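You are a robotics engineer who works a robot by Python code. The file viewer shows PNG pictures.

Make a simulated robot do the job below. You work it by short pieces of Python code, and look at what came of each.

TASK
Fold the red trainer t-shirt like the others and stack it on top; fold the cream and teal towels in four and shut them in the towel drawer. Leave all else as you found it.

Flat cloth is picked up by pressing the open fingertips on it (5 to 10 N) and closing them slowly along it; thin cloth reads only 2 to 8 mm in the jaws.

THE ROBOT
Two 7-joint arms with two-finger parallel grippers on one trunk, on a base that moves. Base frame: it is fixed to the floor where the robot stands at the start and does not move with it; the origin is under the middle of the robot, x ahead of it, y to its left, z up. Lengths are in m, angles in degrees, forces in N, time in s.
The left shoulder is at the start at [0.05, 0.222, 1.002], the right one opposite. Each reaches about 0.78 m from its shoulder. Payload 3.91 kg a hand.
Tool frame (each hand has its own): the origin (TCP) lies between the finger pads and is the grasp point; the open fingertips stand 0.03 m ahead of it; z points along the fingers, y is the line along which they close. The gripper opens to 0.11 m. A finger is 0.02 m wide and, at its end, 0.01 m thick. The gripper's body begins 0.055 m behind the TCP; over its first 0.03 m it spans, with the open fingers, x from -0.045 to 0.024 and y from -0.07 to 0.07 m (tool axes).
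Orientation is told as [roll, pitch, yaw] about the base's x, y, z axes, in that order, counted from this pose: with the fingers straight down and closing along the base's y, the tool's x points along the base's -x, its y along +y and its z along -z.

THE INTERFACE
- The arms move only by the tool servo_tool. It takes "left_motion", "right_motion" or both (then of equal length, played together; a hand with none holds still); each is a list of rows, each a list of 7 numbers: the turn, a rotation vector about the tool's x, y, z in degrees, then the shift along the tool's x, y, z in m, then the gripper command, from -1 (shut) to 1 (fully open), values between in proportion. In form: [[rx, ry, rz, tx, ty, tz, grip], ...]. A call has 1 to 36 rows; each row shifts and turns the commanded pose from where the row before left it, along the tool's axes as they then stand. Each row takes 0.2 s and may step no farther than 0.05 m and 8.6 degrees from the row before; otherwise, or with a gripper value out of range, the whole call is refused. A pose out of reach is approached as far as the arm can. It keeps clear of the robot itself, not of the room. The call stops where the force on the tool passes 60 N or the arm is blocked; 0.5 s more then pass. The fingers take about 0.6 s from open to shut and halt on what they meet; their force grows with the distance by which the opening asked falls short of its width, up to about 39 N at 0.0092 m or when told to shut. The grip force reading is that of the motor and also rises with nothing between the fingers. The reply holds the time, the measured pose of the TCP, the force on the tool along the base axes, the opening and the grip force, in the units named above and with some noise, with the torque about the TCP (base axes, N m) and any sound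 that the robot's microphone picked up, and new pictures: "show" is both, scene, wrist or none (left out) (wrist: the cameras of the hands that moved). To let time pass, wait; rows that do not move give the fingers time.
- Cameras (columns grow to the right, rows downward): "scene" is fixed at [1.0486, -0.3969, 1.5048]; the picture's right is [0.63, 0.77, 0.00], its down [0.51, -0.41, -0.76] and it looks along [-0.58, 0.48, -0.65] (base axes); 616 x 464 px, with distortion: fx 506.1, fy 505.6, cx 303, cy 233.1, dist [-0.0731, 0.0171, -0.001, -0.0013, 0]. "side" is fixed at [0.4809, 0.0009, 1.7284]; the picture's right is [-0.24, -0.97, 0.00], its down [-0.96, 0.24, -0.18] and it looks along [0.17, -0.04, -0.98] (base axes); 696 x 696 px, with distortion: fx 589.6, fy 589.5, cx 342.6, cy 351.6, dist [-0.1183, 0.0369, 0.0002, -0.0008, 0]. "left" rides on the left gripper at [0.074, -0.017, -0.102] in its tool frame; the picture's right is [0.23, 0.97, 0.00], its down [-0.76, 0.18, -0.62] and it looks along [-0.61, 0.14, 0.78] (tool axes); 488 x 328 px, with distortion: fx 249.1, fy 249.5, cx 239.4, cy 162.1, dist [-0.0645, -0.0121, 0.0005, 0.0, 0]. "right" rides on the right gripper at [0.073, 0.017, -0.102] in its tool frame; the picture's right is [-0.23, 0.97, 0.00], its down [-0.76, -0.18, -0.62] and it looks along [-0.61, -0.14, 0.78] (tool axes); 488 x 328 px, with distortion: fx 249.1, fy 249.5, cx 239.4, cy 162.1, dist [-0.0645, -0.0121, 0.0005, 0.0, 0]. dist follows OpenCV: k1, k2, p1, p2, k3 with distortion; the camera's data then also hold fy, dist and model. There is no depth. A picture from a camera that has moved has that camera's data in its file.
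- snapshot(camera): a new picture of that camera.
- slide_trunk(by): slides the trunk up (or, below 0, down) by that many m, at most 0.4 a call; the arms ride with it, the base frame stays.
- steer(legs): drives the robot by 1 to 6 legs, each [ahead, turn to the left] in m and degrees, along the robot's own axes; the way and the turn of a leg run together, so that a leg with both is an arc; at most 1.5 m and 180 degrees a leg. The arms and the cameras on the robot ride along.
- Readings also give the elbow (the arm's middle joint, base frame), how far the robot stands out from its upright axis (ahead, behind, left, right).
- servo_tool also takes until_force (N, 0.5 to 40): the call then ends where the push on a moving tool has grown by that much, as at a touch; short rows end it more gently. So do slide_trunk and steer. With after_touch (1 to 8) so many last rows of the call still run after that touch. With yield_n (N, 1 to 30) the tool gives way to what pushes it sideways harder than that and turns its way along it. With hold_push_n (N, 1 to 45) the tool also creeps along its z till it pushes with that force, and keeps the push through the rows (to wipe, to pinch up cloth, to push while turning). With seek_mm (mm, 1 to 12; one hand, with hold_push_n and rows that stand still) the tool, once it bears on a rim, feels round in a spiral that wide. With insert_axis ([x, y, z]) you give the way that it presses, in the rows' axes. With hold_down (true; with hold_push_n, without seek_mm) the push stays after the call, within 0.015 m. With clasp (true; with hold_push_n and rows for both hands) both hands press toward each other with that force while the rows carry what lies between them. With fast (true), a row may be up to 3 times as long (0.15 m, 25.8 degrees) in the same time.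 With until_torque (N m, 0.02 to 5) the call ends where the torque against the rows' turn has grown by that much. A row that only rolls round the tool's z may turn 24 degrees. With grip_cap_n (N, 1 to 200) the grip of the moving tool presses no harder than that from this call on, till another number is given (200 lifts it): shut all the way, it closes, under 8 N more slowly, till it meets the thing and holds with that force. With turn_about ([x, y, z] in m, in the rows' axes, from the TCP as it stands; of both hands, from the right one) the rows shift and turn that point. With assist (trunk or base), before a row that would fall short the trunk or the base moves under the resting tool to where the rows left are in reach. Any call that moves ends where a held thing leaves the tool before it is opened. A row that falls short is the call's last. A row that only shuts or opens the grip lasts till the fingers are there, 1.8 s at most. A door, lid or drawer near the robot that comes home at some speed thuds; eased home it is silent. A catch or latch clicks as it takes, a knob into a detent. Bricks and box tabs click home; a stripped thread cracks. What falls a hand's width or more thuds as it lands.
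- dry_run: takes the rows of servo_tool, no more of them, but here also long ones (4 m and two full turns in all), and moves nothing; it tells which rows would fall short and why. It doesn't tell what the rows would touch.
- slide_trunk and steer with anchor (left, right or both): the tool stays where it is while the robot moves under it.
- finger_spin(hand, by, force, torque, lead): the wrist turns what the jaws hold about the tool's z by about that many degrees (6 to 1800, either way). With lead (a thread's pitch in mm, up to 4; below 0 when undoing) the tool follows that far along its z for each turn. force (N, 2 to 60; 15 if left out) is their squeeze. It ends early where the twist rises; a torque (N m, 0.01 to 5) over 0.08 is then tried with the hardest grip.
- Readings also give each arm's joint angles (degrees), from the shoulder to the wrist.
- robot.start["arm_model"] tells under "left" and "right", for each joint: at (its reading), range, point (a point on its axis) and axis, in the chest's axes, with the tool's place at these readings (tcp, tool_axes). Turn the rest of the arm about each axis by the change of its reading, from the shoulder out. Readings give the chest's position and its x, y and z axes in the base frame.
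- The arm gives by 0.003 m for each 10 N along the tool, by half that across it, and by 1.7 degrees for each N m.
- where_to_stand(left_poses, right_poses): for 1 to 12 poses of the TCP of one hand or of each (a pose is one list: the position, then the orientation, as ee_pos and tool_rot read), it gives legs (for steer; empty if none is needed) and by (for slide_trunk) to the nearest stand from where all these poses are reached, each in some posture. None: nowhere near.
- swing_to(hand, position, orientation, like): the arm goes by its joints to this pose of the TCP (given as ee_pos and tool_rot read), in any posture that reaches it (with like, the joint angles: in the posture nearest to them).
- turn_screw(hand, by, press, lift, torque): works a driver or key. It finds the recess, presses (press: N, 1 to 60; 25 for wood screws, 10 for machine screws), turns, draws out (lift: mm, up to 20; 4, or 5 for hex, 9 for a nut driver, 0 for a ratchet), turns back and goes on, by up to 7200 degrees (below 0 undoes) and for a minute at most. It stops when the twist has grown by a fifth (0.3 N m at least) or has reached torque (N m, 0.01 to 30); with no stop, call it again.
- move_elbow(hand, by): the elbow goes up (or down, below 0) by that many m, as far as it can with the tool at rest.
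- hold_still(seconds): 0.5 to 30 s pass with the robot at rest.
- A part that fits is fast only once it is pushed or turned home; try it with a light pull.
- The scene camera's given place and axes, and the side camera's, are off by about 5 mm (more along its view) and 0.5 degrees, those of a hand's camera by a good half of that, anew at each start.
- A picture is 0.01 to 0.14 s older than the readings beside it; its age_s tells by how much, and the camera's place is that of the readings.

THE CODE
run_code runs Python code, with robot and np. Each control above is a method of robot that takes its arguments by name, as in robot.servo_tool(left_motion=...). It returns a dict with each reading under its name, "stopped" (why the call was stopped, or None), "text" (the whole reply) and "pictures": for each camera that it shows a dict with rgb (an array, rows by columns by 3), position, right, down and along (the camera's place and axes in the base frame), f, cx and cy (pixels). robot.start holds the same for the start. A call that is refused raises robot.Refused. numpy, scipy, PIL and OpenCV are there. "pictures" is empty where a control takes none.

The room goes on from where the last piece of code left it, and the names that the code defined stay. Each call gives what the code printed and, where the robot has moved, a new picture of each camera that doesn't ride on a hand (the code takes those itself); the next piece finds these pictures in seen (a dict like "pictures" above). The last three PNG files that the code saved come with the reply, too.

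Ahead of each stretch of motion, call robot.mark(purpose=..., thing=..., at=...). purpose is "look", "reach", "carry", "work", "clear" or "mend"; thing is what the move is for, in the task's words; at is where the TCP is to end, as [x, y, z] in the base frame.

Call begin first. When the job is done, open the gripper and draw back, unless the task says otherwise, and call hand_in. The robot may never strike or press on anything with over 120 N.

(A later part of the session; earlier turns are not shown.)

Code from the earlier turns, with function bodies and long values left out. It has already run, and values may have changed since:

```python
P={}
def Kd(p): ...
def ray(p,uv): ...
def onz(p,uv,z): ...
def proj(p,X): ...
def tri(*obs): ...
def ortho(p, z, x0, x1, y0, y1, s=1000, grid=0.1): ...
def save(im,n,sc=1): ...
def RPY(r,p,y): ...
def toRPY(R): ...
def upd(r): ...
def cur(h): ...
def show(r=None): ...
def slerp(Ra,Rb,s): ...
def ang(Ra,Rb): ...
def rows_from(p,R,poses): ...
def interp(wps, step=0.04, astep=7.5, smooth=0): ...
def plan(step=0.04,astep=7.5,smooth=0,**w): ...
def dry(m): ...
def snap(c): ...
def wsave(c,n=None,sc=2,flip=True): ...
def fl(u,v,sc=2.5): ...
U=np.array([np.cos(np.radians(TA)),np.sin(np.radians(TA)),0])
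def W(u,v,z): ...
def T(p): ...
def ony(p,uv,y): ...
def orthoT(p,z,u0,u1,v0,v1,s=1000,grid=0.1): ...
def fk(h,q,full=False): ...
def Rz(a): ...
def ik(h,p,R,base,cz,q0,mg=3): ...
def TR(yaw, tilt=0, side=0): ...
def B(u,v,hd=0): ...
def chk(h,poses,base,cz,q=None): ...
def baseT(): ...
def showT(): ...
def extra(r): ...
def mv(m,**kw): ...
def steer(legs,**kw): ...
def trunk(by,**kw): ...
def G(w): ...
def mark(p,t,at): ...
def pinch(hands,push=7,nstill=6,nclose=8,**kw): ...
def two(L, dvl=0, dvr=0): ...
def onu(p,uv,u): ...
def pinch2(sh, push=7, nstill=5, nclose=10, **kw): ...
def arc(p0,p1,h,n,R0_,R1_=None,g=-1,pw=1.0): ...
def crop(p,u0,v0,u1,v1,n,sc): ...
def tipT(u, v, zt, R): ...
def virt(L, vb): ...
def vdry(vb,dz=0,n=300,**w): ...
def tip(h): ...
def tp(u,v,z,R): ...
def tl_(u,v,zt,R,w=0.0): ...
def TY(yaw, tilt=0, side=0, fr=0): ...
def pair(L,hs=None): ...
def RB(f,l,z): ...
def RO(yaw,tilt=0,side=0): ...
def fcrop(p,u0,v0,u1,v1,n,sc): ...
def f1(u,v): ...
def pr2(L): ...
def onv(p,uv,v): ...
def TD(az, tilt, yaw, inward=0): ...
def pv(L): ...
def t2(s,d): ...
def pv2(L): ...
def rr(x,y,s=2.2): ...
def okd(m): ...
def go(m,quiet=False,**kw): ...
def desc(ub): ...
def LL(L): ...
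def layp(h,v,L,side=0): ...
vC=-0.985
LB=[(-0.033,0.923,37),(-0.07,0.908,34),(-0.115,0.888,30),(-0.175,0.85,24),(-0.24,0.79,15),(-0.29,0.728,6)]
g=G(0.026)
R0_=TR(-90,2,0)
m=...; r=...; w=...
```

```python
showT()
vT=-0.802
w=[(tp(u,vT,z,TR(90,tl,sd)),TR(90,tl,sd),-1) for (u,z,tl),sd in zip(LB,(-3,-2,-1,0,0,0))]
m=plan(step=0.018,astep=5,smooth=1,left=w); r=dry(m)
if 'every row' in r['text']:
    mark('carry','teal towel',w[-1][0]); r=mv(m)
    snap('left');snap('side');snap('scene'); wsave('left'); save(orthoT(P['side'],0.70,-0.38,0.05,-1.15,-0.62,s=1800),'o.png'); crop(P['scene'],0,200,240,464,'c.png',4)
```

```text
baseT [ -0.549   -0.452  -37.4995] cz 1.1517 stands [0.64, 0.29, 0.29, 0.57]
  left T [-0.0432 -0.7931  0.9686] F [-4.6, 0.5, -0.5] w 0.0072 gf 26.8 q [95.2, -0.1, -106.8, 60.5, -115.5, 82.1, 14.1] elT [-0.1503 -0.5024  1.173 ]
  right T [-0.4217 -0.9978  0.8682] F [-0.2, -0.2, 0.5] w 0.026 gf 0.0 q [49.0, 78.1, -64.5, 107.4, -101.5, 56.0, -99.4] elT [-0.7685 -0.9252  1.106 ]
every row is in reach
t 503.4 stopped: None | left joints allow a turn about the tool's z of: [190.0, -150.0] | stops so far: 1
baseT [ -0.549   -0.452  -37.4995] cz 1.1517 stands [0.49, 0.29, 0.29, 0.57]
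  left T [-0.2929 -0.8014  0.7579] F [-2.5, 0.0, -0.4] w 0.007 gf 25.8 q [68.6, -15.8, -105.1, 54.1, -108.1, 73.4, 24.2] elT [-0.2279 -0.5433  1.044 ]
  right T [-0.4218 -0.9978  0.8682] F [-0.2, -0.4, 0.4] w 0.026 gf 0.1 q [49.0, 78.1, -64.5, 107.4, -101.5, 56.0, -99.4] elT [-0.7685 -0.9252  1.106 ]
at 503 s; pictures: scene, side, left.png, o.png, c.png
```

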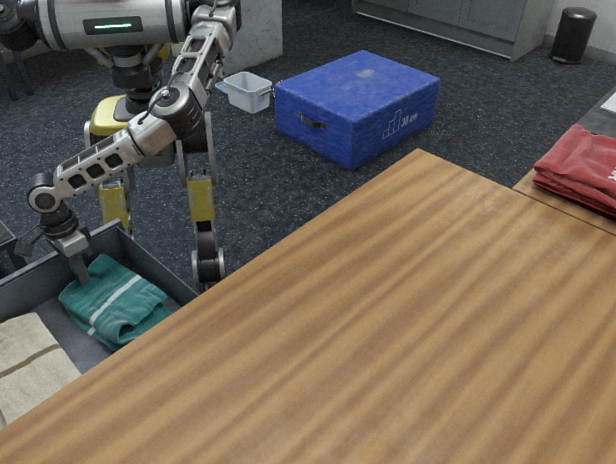

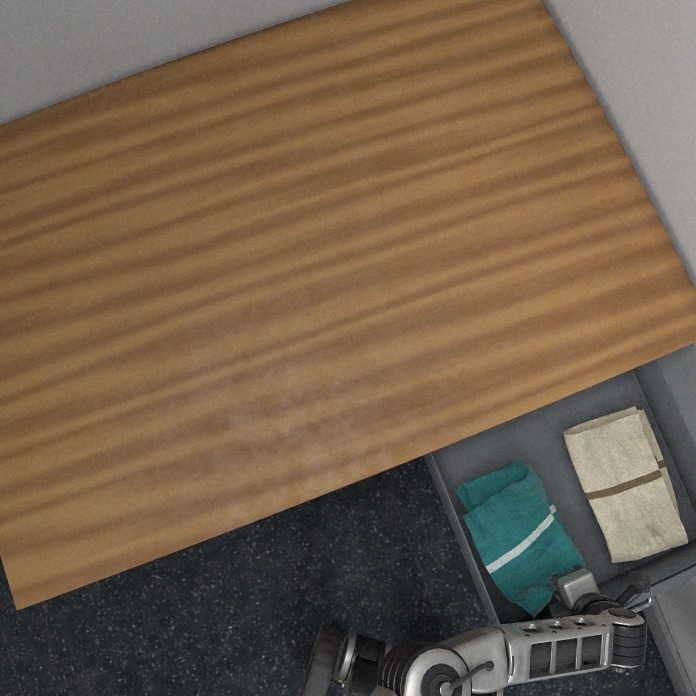

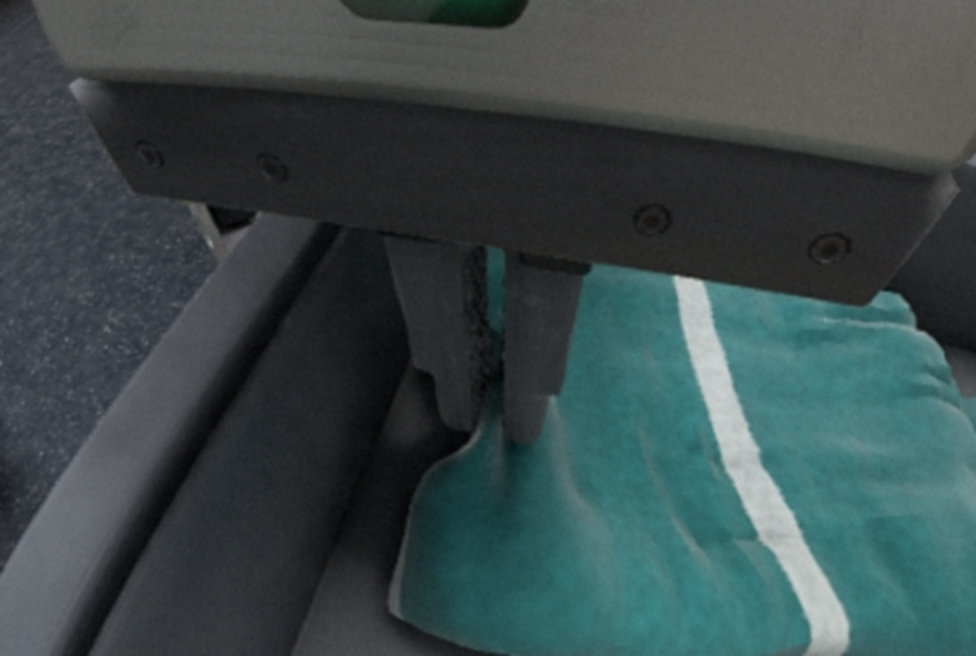

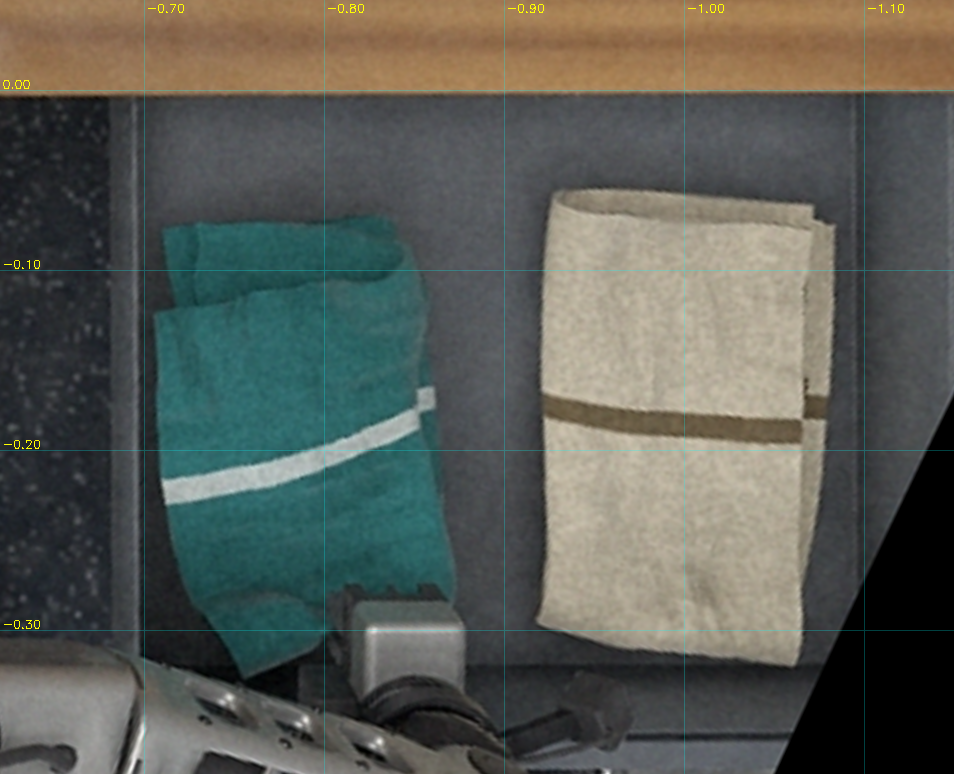

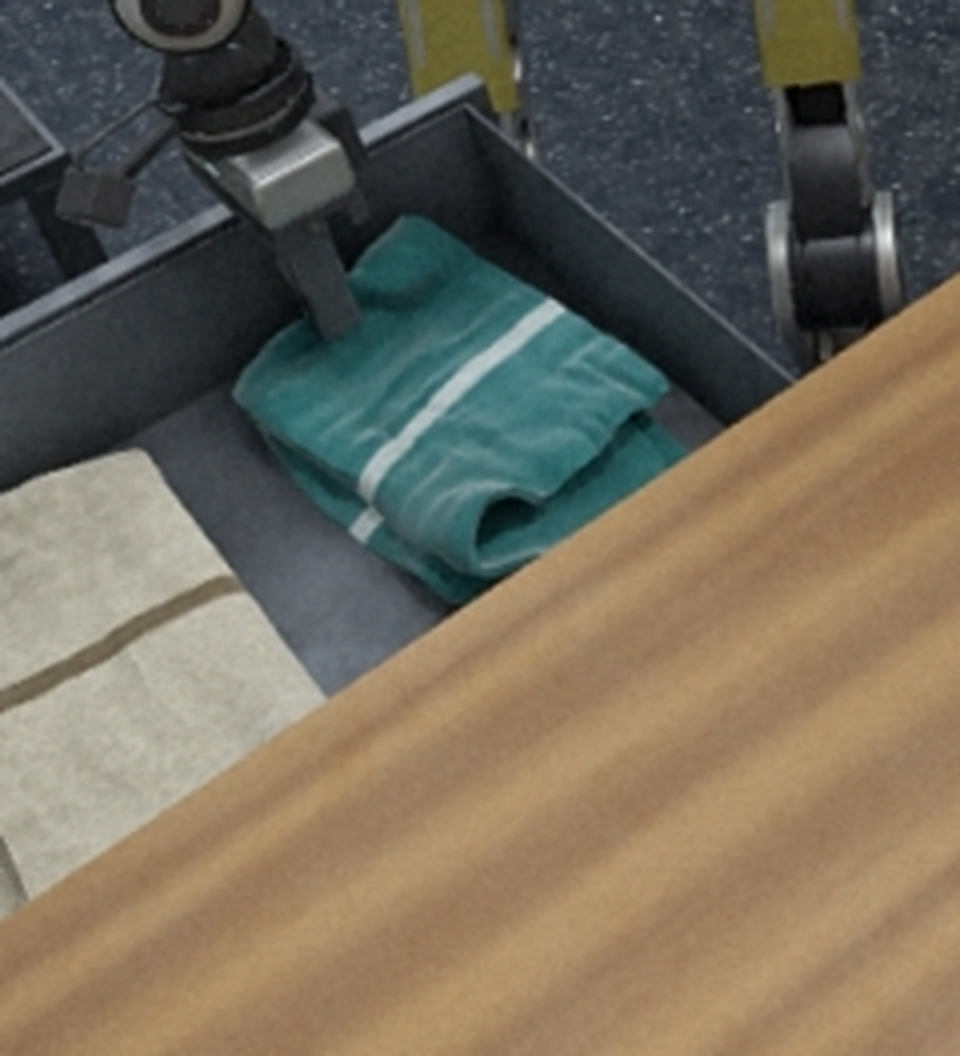

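```python
g=G(0.026); R0_=TR(90,2,0)
w=[(tp(-0.284,vT,0.718,R0_),R0_,-1),(tp(-0.282,vT,0.718,R0_),R0_,g),(tp(-0.282,vT,0.72,R0_),R0_,g),(tp(-0.282,vT,0.76,R0_),R0_,g),(tp(-0.275,vT+0.01,0.80,R0_),R0_,g),(tp(-0.24,-0.755,0.825,TR(90,4,-6)),TR(90,4,-6),g)]
m=plan(step=0.025,left=w); r=dry(m)
if 'every row' in r['text']:
    mark('clear','teal towel',w[-1][0]); r=mv(m)
    snap('left');snap('side');snap('scene'); wsave('left'); save(orthoT(P['side'],0.705,-0.38,0.05,-1.15,-0.62,s=1800),'o.png'); crop(P['scene'],20,220,200,380,'c.png',6)
```

```text
every row is in reach
t 506.5 stopped: None | left joints allow a turn about the tool's z of: [200.0, -170.0] | stops so far: 1
baseT [ -0.549   -0.452  -37.4995] cz 1.1517 stands [0.5, 0.29, 0.29, 0.57]
  left T [-0.2408 -0.7531  0.8547] F [-1.4, -1.2, -0.9] w 0.026 gf 0.0 q [79.9, 5.8, -98.3, 85.4, -105.9, 76.8, 30.2] elT [-0.135  -0.4761  1.096 ]
  right T [-0.4217 -0.9978  0.8682] F [0.3, -0.2, 1.1] w 0.026 gf 0.1 q [49.0, 78.1, -64.5, 107.4, -101.5, 56.0, -99.4] elT [-0.7685 -0.9252  1.106 ]
at 507 s; pictures: scene, side, left.png, o.png, c.png
```

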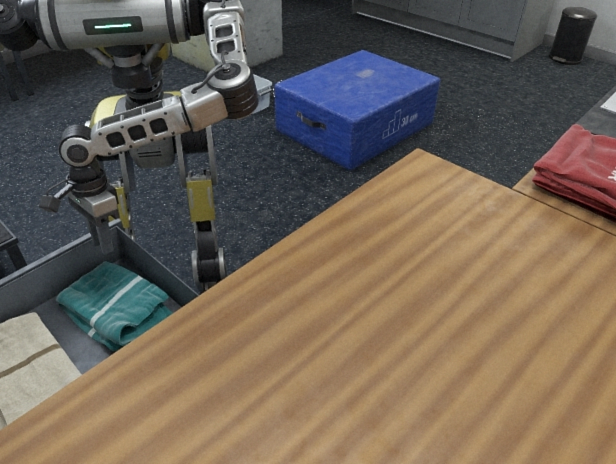

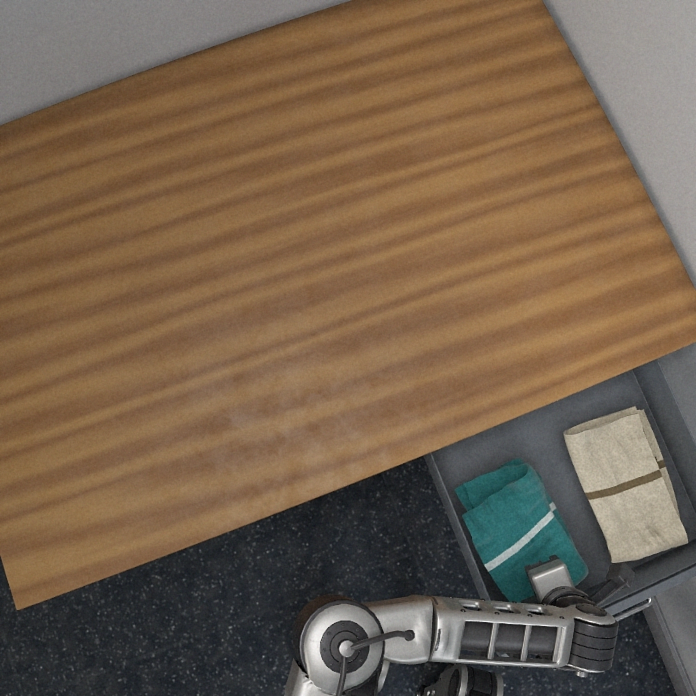

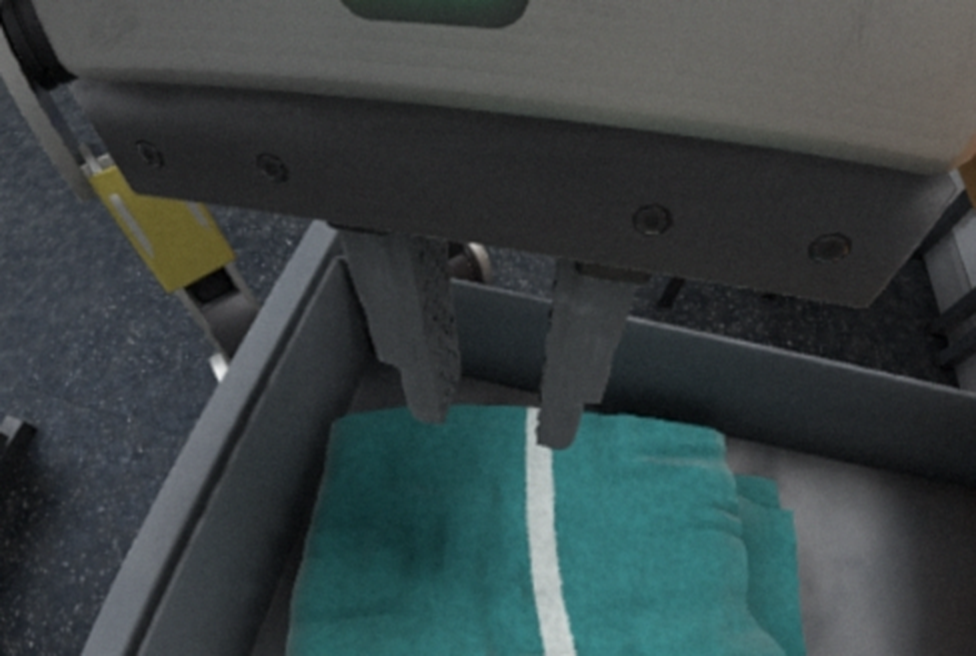

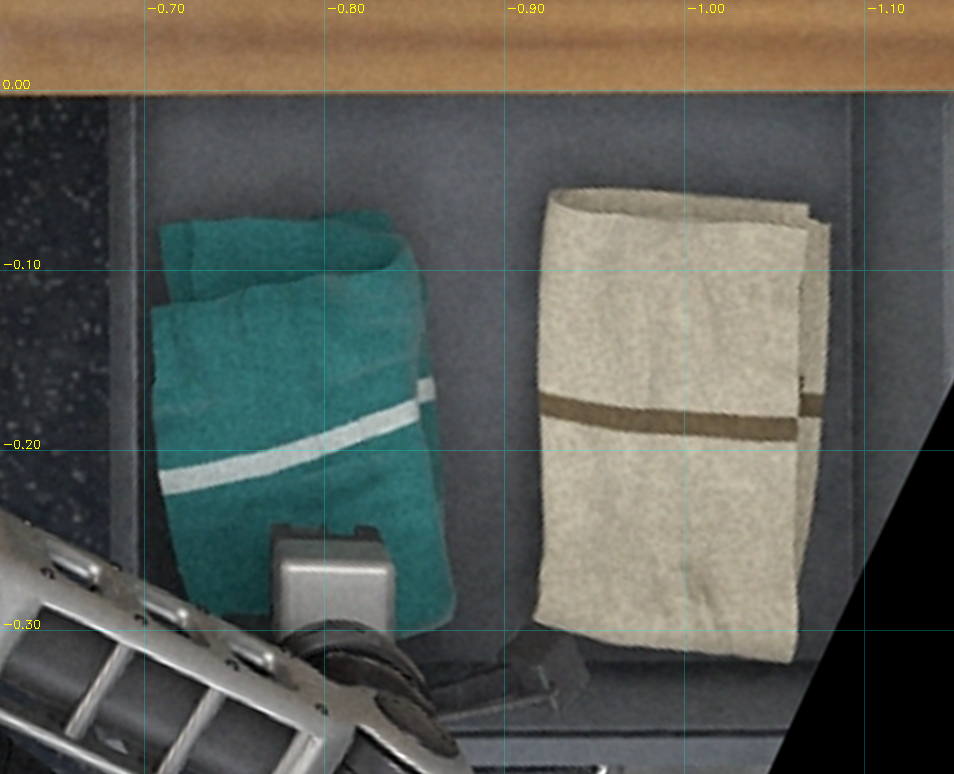

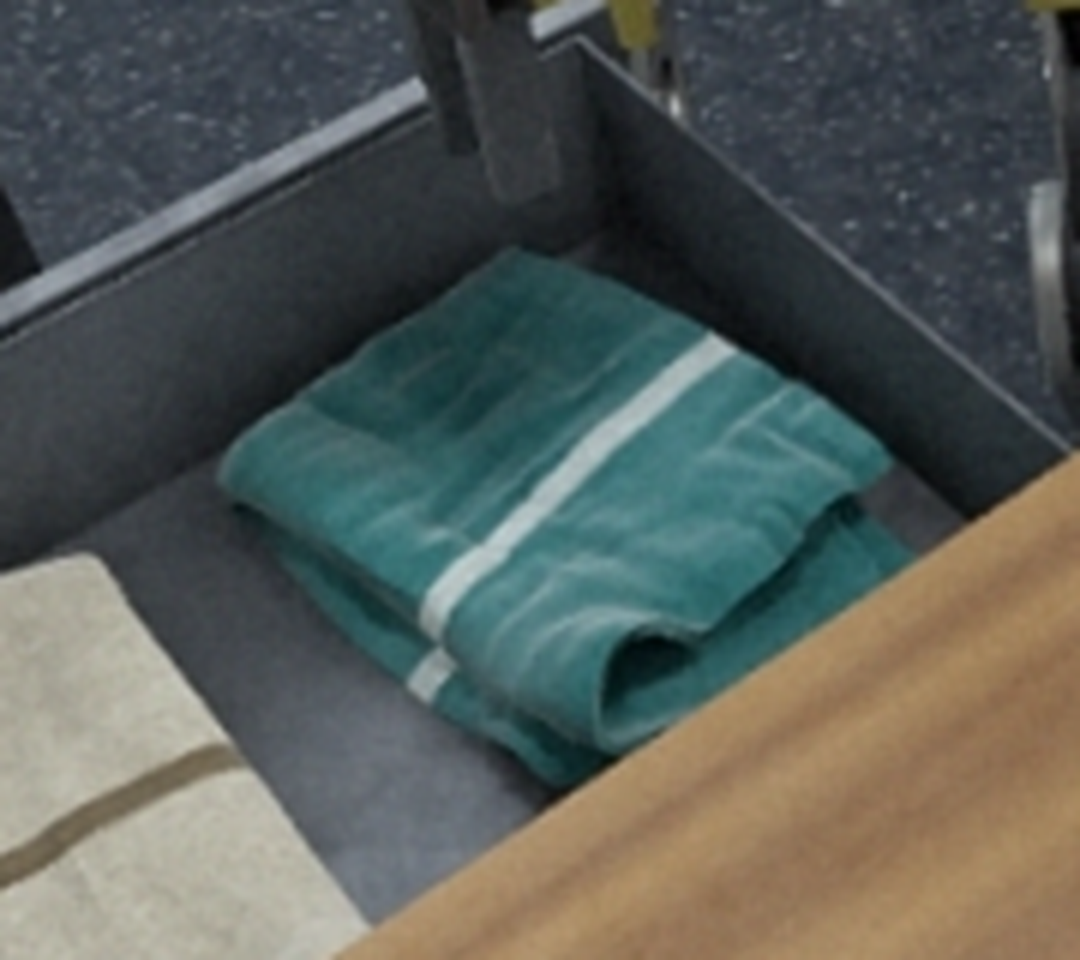

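```python
for uv,z in [((724,435),0.708),((740,520),0.708),((750,610),0.712),((778,478),0.697),((793,510),0.70),((800,620),0.70),((335,422),0.71),((290,620),0.71)]: print(uv,T(onz(P['left'],fl(*uv,2),z)))
X,e=tri((P['left'],fl(724,435,2)),(P['scene'],(20+893/6,220+463/6))); print('top corner',T(X),e)
Rs=TR(90,-2.5,-4); go_=G(0.056)
w=[(tp(-0.13,-0.745,0.77,Rs),Rs,go_),(tp(-0.108,-0.745,0.72,Rs),Rs,go_),(tp(-0.09,-0.745,0.698,Rs),Rs,go_)]
r=dry(plan(step=0.03,left=w))
```

```text
(724, 435) [-0.119  -0.6906  0.708 ]
(740, 520) [-0.1102 -0.7357  0.708 ]
(750, 610) [-0.1067 -0.7782  0.712 ]
(778, 478) [-0.0828 -0.7041  0.697 ]
(793, 510) [-0.0767 -0.7216  0.7   ]
(800, 620) [-0.0749 -0.7765  0.7   ]
(335, 422) [-0.328  -0.7363  0.71  ]
(290, 620) [-0.3117 -0.8304  0.71  ]
top corner [-0.1253 -0.6985  0.7222] [0.0009, 0.0009]
every row is in reach
at 507 s; pictures: scene, side
```

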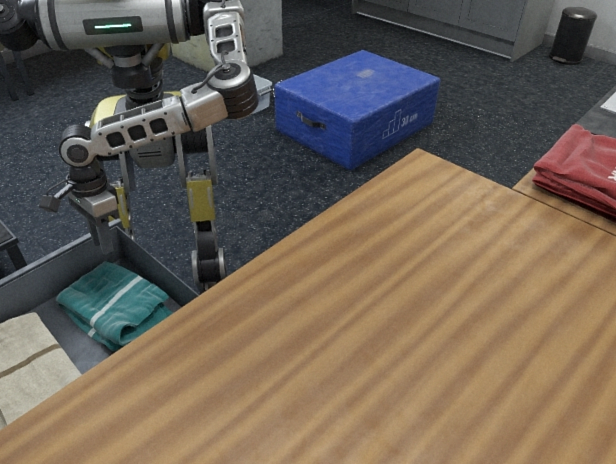

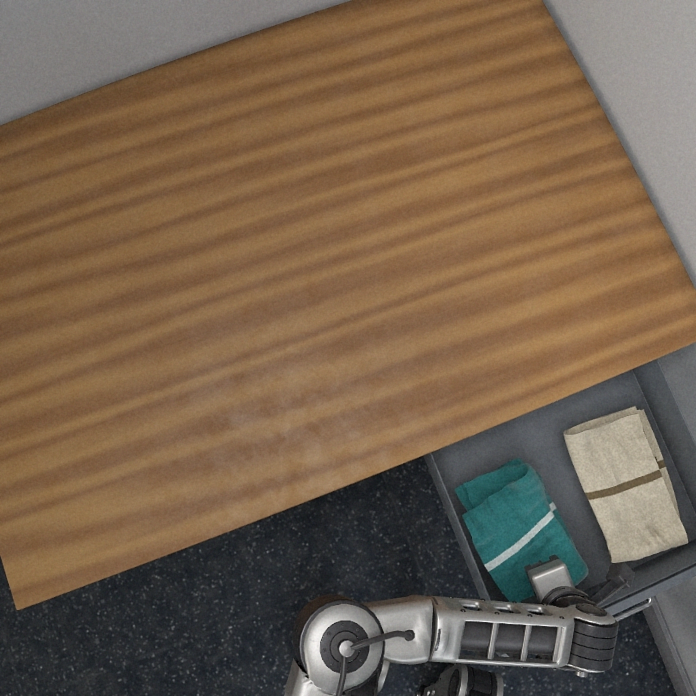

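```python
w=[(tp(-0.15,-0.748,0.775,Rs),Rs,go_),(tp(-0.114,-0.746,0.735,Rs),Rs,go_),(tp(-0.114,-0.746,0.708,Rs),Rs,go_)]
mark('mend','teal towel',tp(-0.098,-0.746,0.70,Rs))
r=mv(plan(step=0.02,left=w))
snap('left'); wsave('left','a.png')
if not r['stopped']:
    n=8; t=cur('left')[1].T@(0.016*U)/n; g1=G(0.024)
    rows=[[0,0,0,0,0,0,go_]]*5+[[0,0,0,*map(float,t),float(go_+(g1-go_)*(i+1)/n)] for i in range(n)]+[[0,0,0,0,0,0,g1]]
    r=mv({'left_motion':rows},hold_push_n=5)
    snap('left');snap('scene'); wsave('left'); crop(P['scene'],20,220,200,380,'c.png',6)
```

```text
t 509.1 stopped: None | left joints allow a turn about the tool's z of: [160.0, -180.0] | stops so far: 1
baseT [ -0.549   -0.452  -37.4995] cz 1.1518 stands [0.61, 0.29, 0.3, 0.57]
  left T [-0.113  -0.744   0.7384] F [-1.4, -1.0, 3.0] w 0.0562 gf 0.2 q [67.6, 5.4, -97.0, 48.7, -98.5, 64.9, -6.9] elT [-0.1509 -0.4661  1.036 ]
  right T [-0.4219 -0.9978  0.8683] F [0.0, 0.0, 1.1] w 0.026 gf 0.0 q [49.0, 78.1, -64.5, 107.4, -101.5, 56.0, -99.4] elT [-0.7685 -0.9252  1.107 ]
t 512.1 stopped: None | left joints allow a turn about the tool's z of: [160.0, -180.0] | stops so far: 1
baseT [ -0.549   -0.452  -37.4995] cz 1.1517 stands [0.62, 0.29, 0.29, 0.57]
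  left T [-0.0979 -0.7449  0.7363] F [-2.0, 0.5, 5.6] w 0.0239 gf 1.4 q [67.3, 3.6, -96.1, 42.5, -97.0, 65.1, -12.0] elT [-0.1569 -0.4734  1.034 ]
  right T [-0.422  -0.9976  0.8684] F [0.0, -0.2, 0.9] w 0.026 gf 0.0 q [49.0, 78.1, -64.5, 107.4, -101.5, 56.0, -99.4] elT [-0.7685 -0.9252  1.106 ]
at 512 s; pictures: scene, side, a.png, left.png, c.png
```

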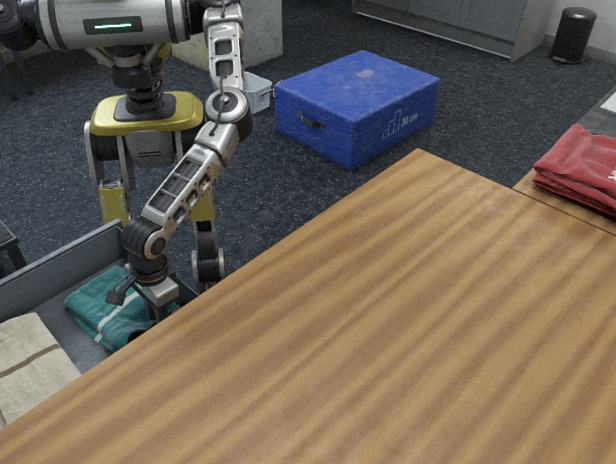

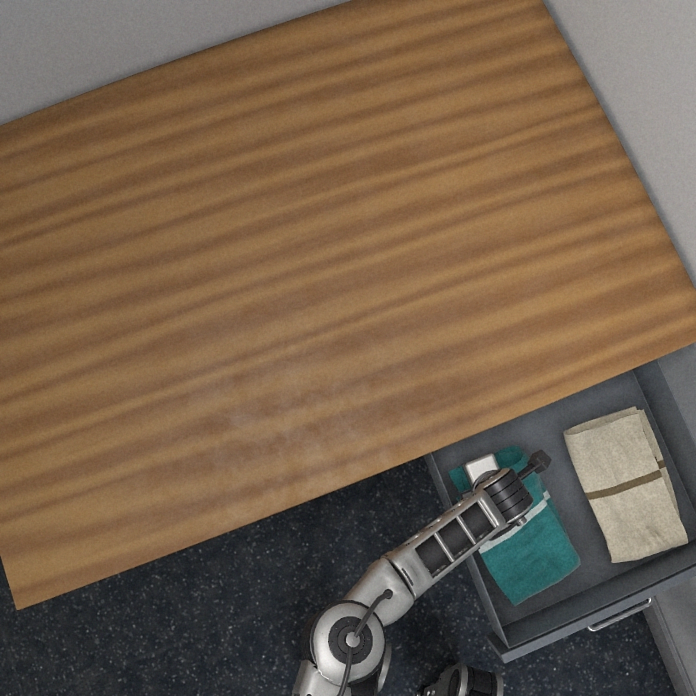

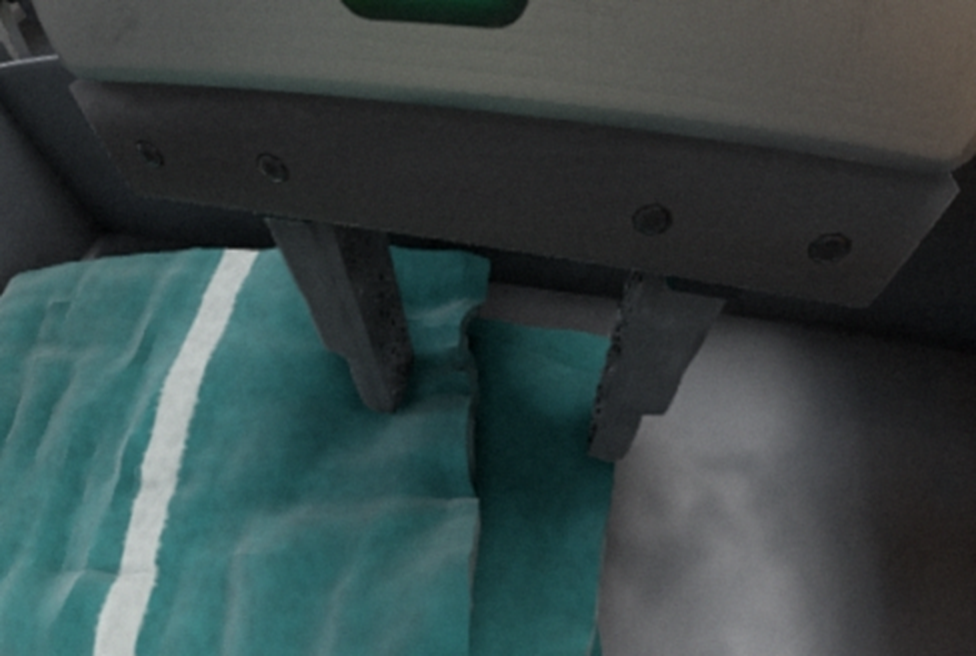

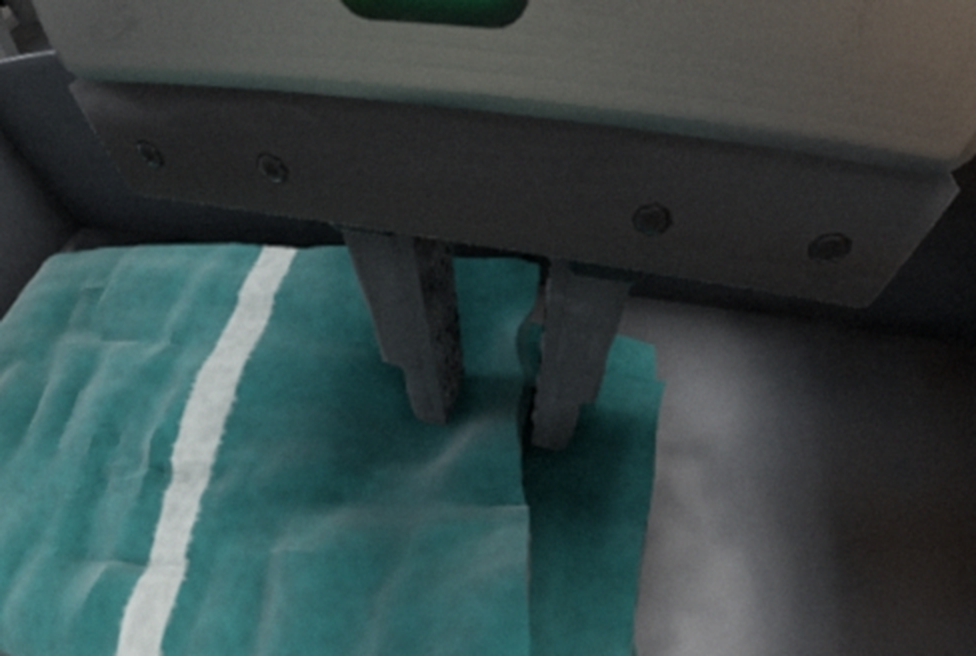

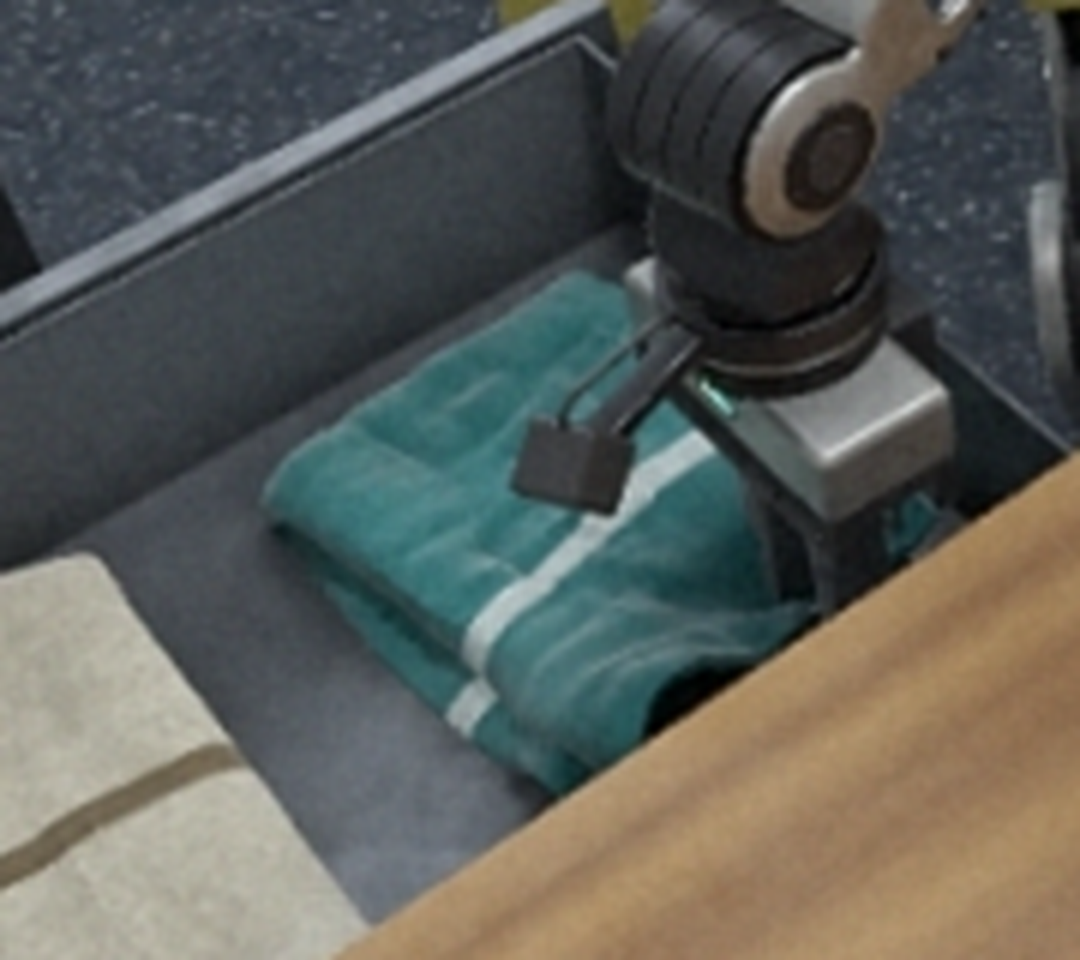

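```python
mark('mend','teal towel',cur('left')[0]+0.03*U)
r=pinch2({'left':-0.0105*U},push=4,nstill=1,nclose=7)
snap('left'); wsave('left','a.png')
p,R=cur('left')
r=mv(plan(step=0.008,left=[(p+[0,0,0.003],R,-1),(p+[0,0,0.018]+0.004*U,R,-1)]))
snap('left');snap('scene'); wsave('left'); crop(P['scene'],20,220,200,380,'c.png',6)
```

```text
t 514.3 stopped: None | left joints allow a turn about the tool's z of: [160.0, -180.0] | stops so far: 1
baseT [ -0.549   -0.452  -37.4995] cz 1.1517 stands [0.61, 0.29, 0.3, 0.57]
  left T [-0.1068 -0.7448  0.7401] F [-0.9, 0.9, 5.9] w 0.0042 gf 39.0 q [67.7, 4.9, -96.7, 46.8, -98.0, 65.1, -8.6] elT [-0.1513 -0.4691  1.037 ]
  right T [-0.422  -0.9976  0.8685] F [0.0, -0.2, 0.9] w 0.026 gf 0.0 q [49.0, 78.1, -64.5, 107.4, -101.5, 56.0, -99.4] elT [-0.7685 -0.9252  1.106 ]
t 515.2 stopped: None | left joints allow a turn about the tool's z of: [160.0, -180.0] | stops so far: 1
baseT [ -0.549   -0.452  -37.4995] cz 1.1516 stands [0.61, 0.29, 0.3, 0.57]
  left T [-0.1036 -0.7439  0.7553] F [-1.9, 1.0, -0.5] w 0.0038 gf 38.8 q [69.4, 6.4, -96.3, 49.6, -97.6, 66.8, -7.7] elT [-0.1447 -0.4648  1.045 ]
  right T [-0.4218 -0.9978  0.8683] F [0.0, -0.2, 0.9] w 0.026 gf 0.2 q [49.0, 78.1, -64.5, 107.4, -101.5, 56.0, -99.4] elT [-0.7685 -0.9252  1.106 ]
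at 515 s; pictures: scene, side, a.png, left.png, c.png
```

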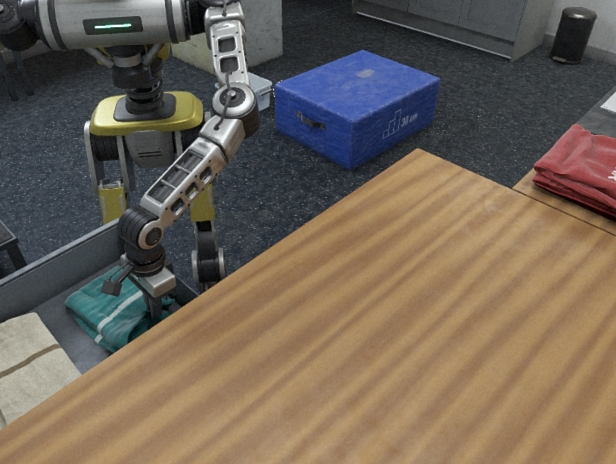

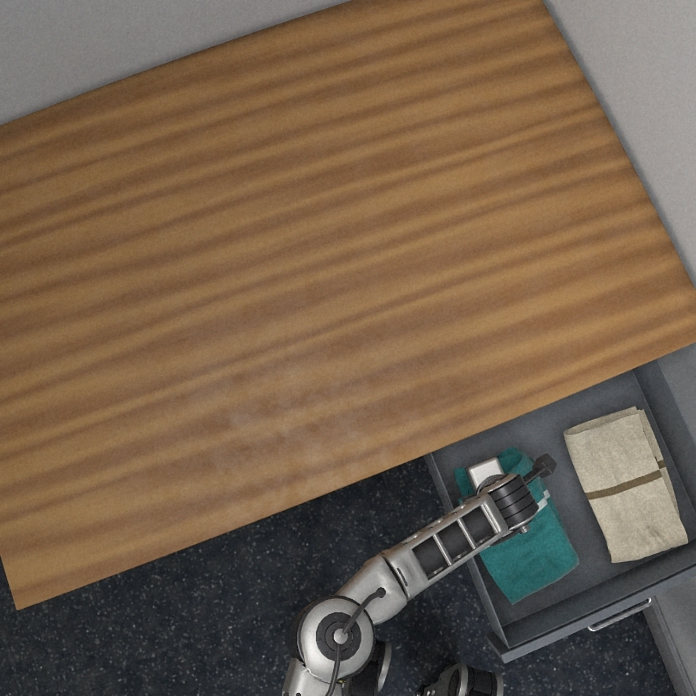

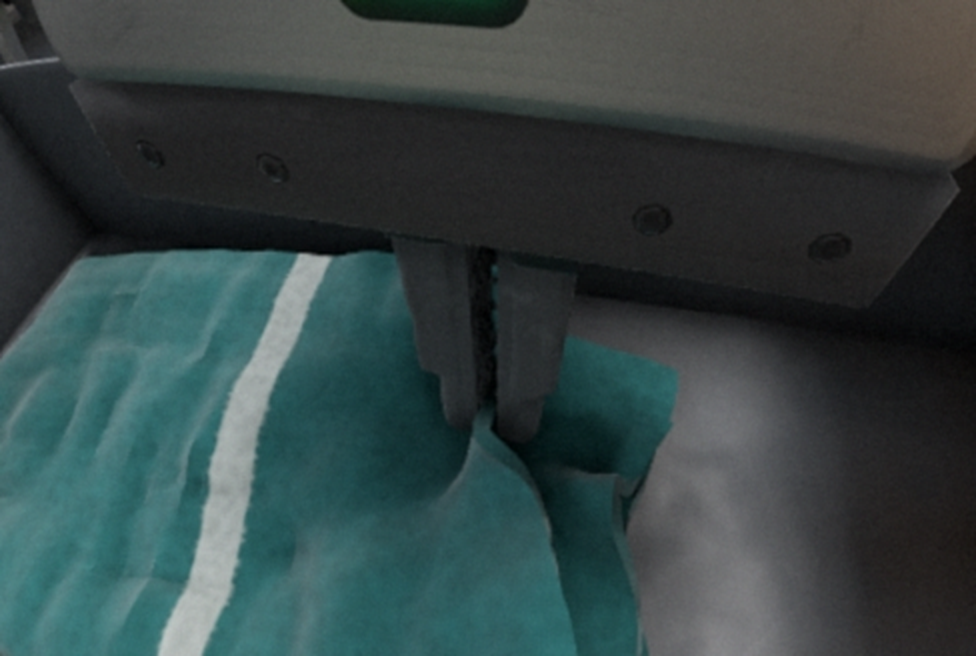

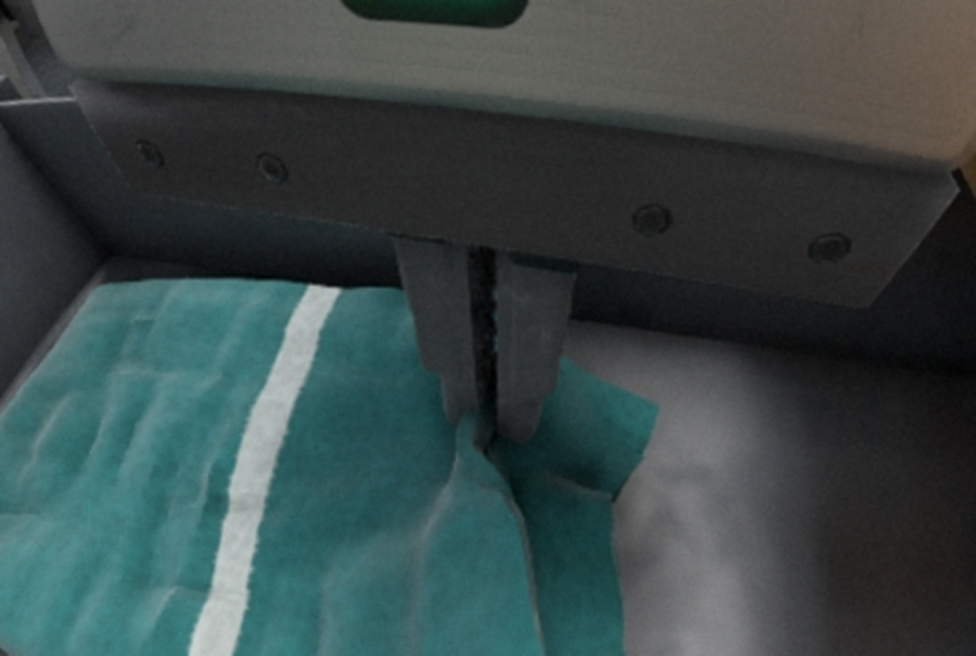

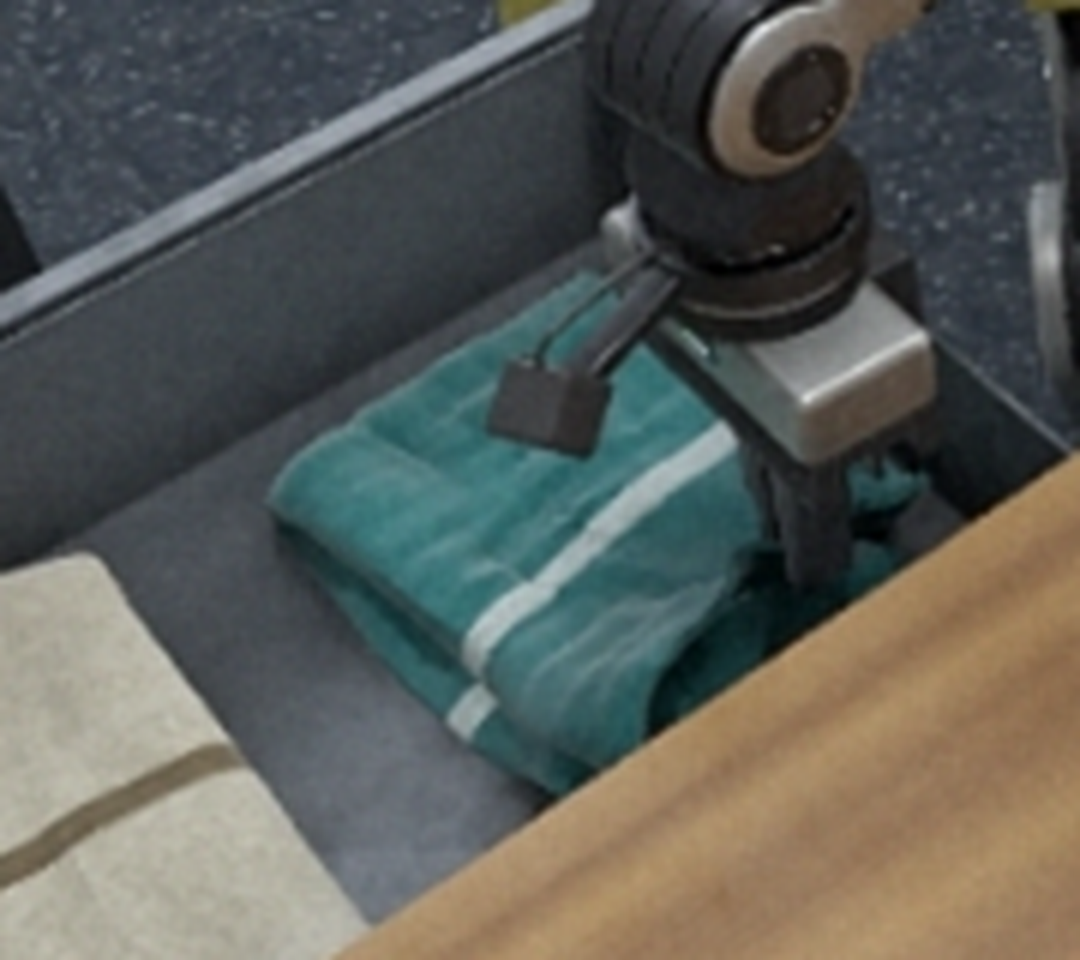

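```python
print(T(tip('left')), [T(onz(P['left'],fl(*uv,2),0.703)) for uv in [(658,405),(612,497),(622,640)]], T(onz(P['left'],fl(100,284,2),0.715)))
R1=TR(90,10,-4); R2=TR(90,18,-4)
w=[(tp(-0.09,-0.748,0.727,R1),R1,-1),(tp(-0.072,-0.751,0.722,R2),R2,-1)]
m=plan(step=0.008,astep=4,left=w)
if okd(m):
    r=mv(m)
    snap('left');snap('scene');snap('side'); wsave('left'); crop(P['scene'],20,220,200,380,'c.png',6); save(orthoT(P['side'],0.705,-0.38,0.05,-1.15,-0.62,s=1800),'o.png')
```

```text
[-0.1049 -0.746   0.7254] [array([-0.0537, -0.7229,  0.703 ]), array([-0.0663, -0.758 ,  0.703 ]), array([-0.0593, -0.7972,  0.703 ])] [-0.2898 -0.7174  0.715 ]
t 517.1 stopped: None | left joints allow a turn about the tool's z of: [180.0, -170.0] | stops so far: 1
baseT [ -0.549   -0.452  -37.4995] cz 1.1517 stands [0.6, 0.29, 0.3, 0.57]
  left T [-0.081  -0.7488  0.7511] F [-2.7, 0.4, -0.2] w 0.0034 gf 38.8 q [71.8, 4.4, -106.5, 55.3, -115.7, 63.5, 11.9] elT [-0.1479 -0.4745  1.053 ]
  right T [-0.4218 -0.9977  0.8683] F [0.0, -0.1, 0.9] w 0.026 gf 0.0 q [49.0, 78.1, -64.5, 107.4, -101.5, 56.0, -99.4] elT [-0.7685 -0.9252  1.106 ]
at 517 s; pictures: scene, side, left.png, c.png, o.png
```

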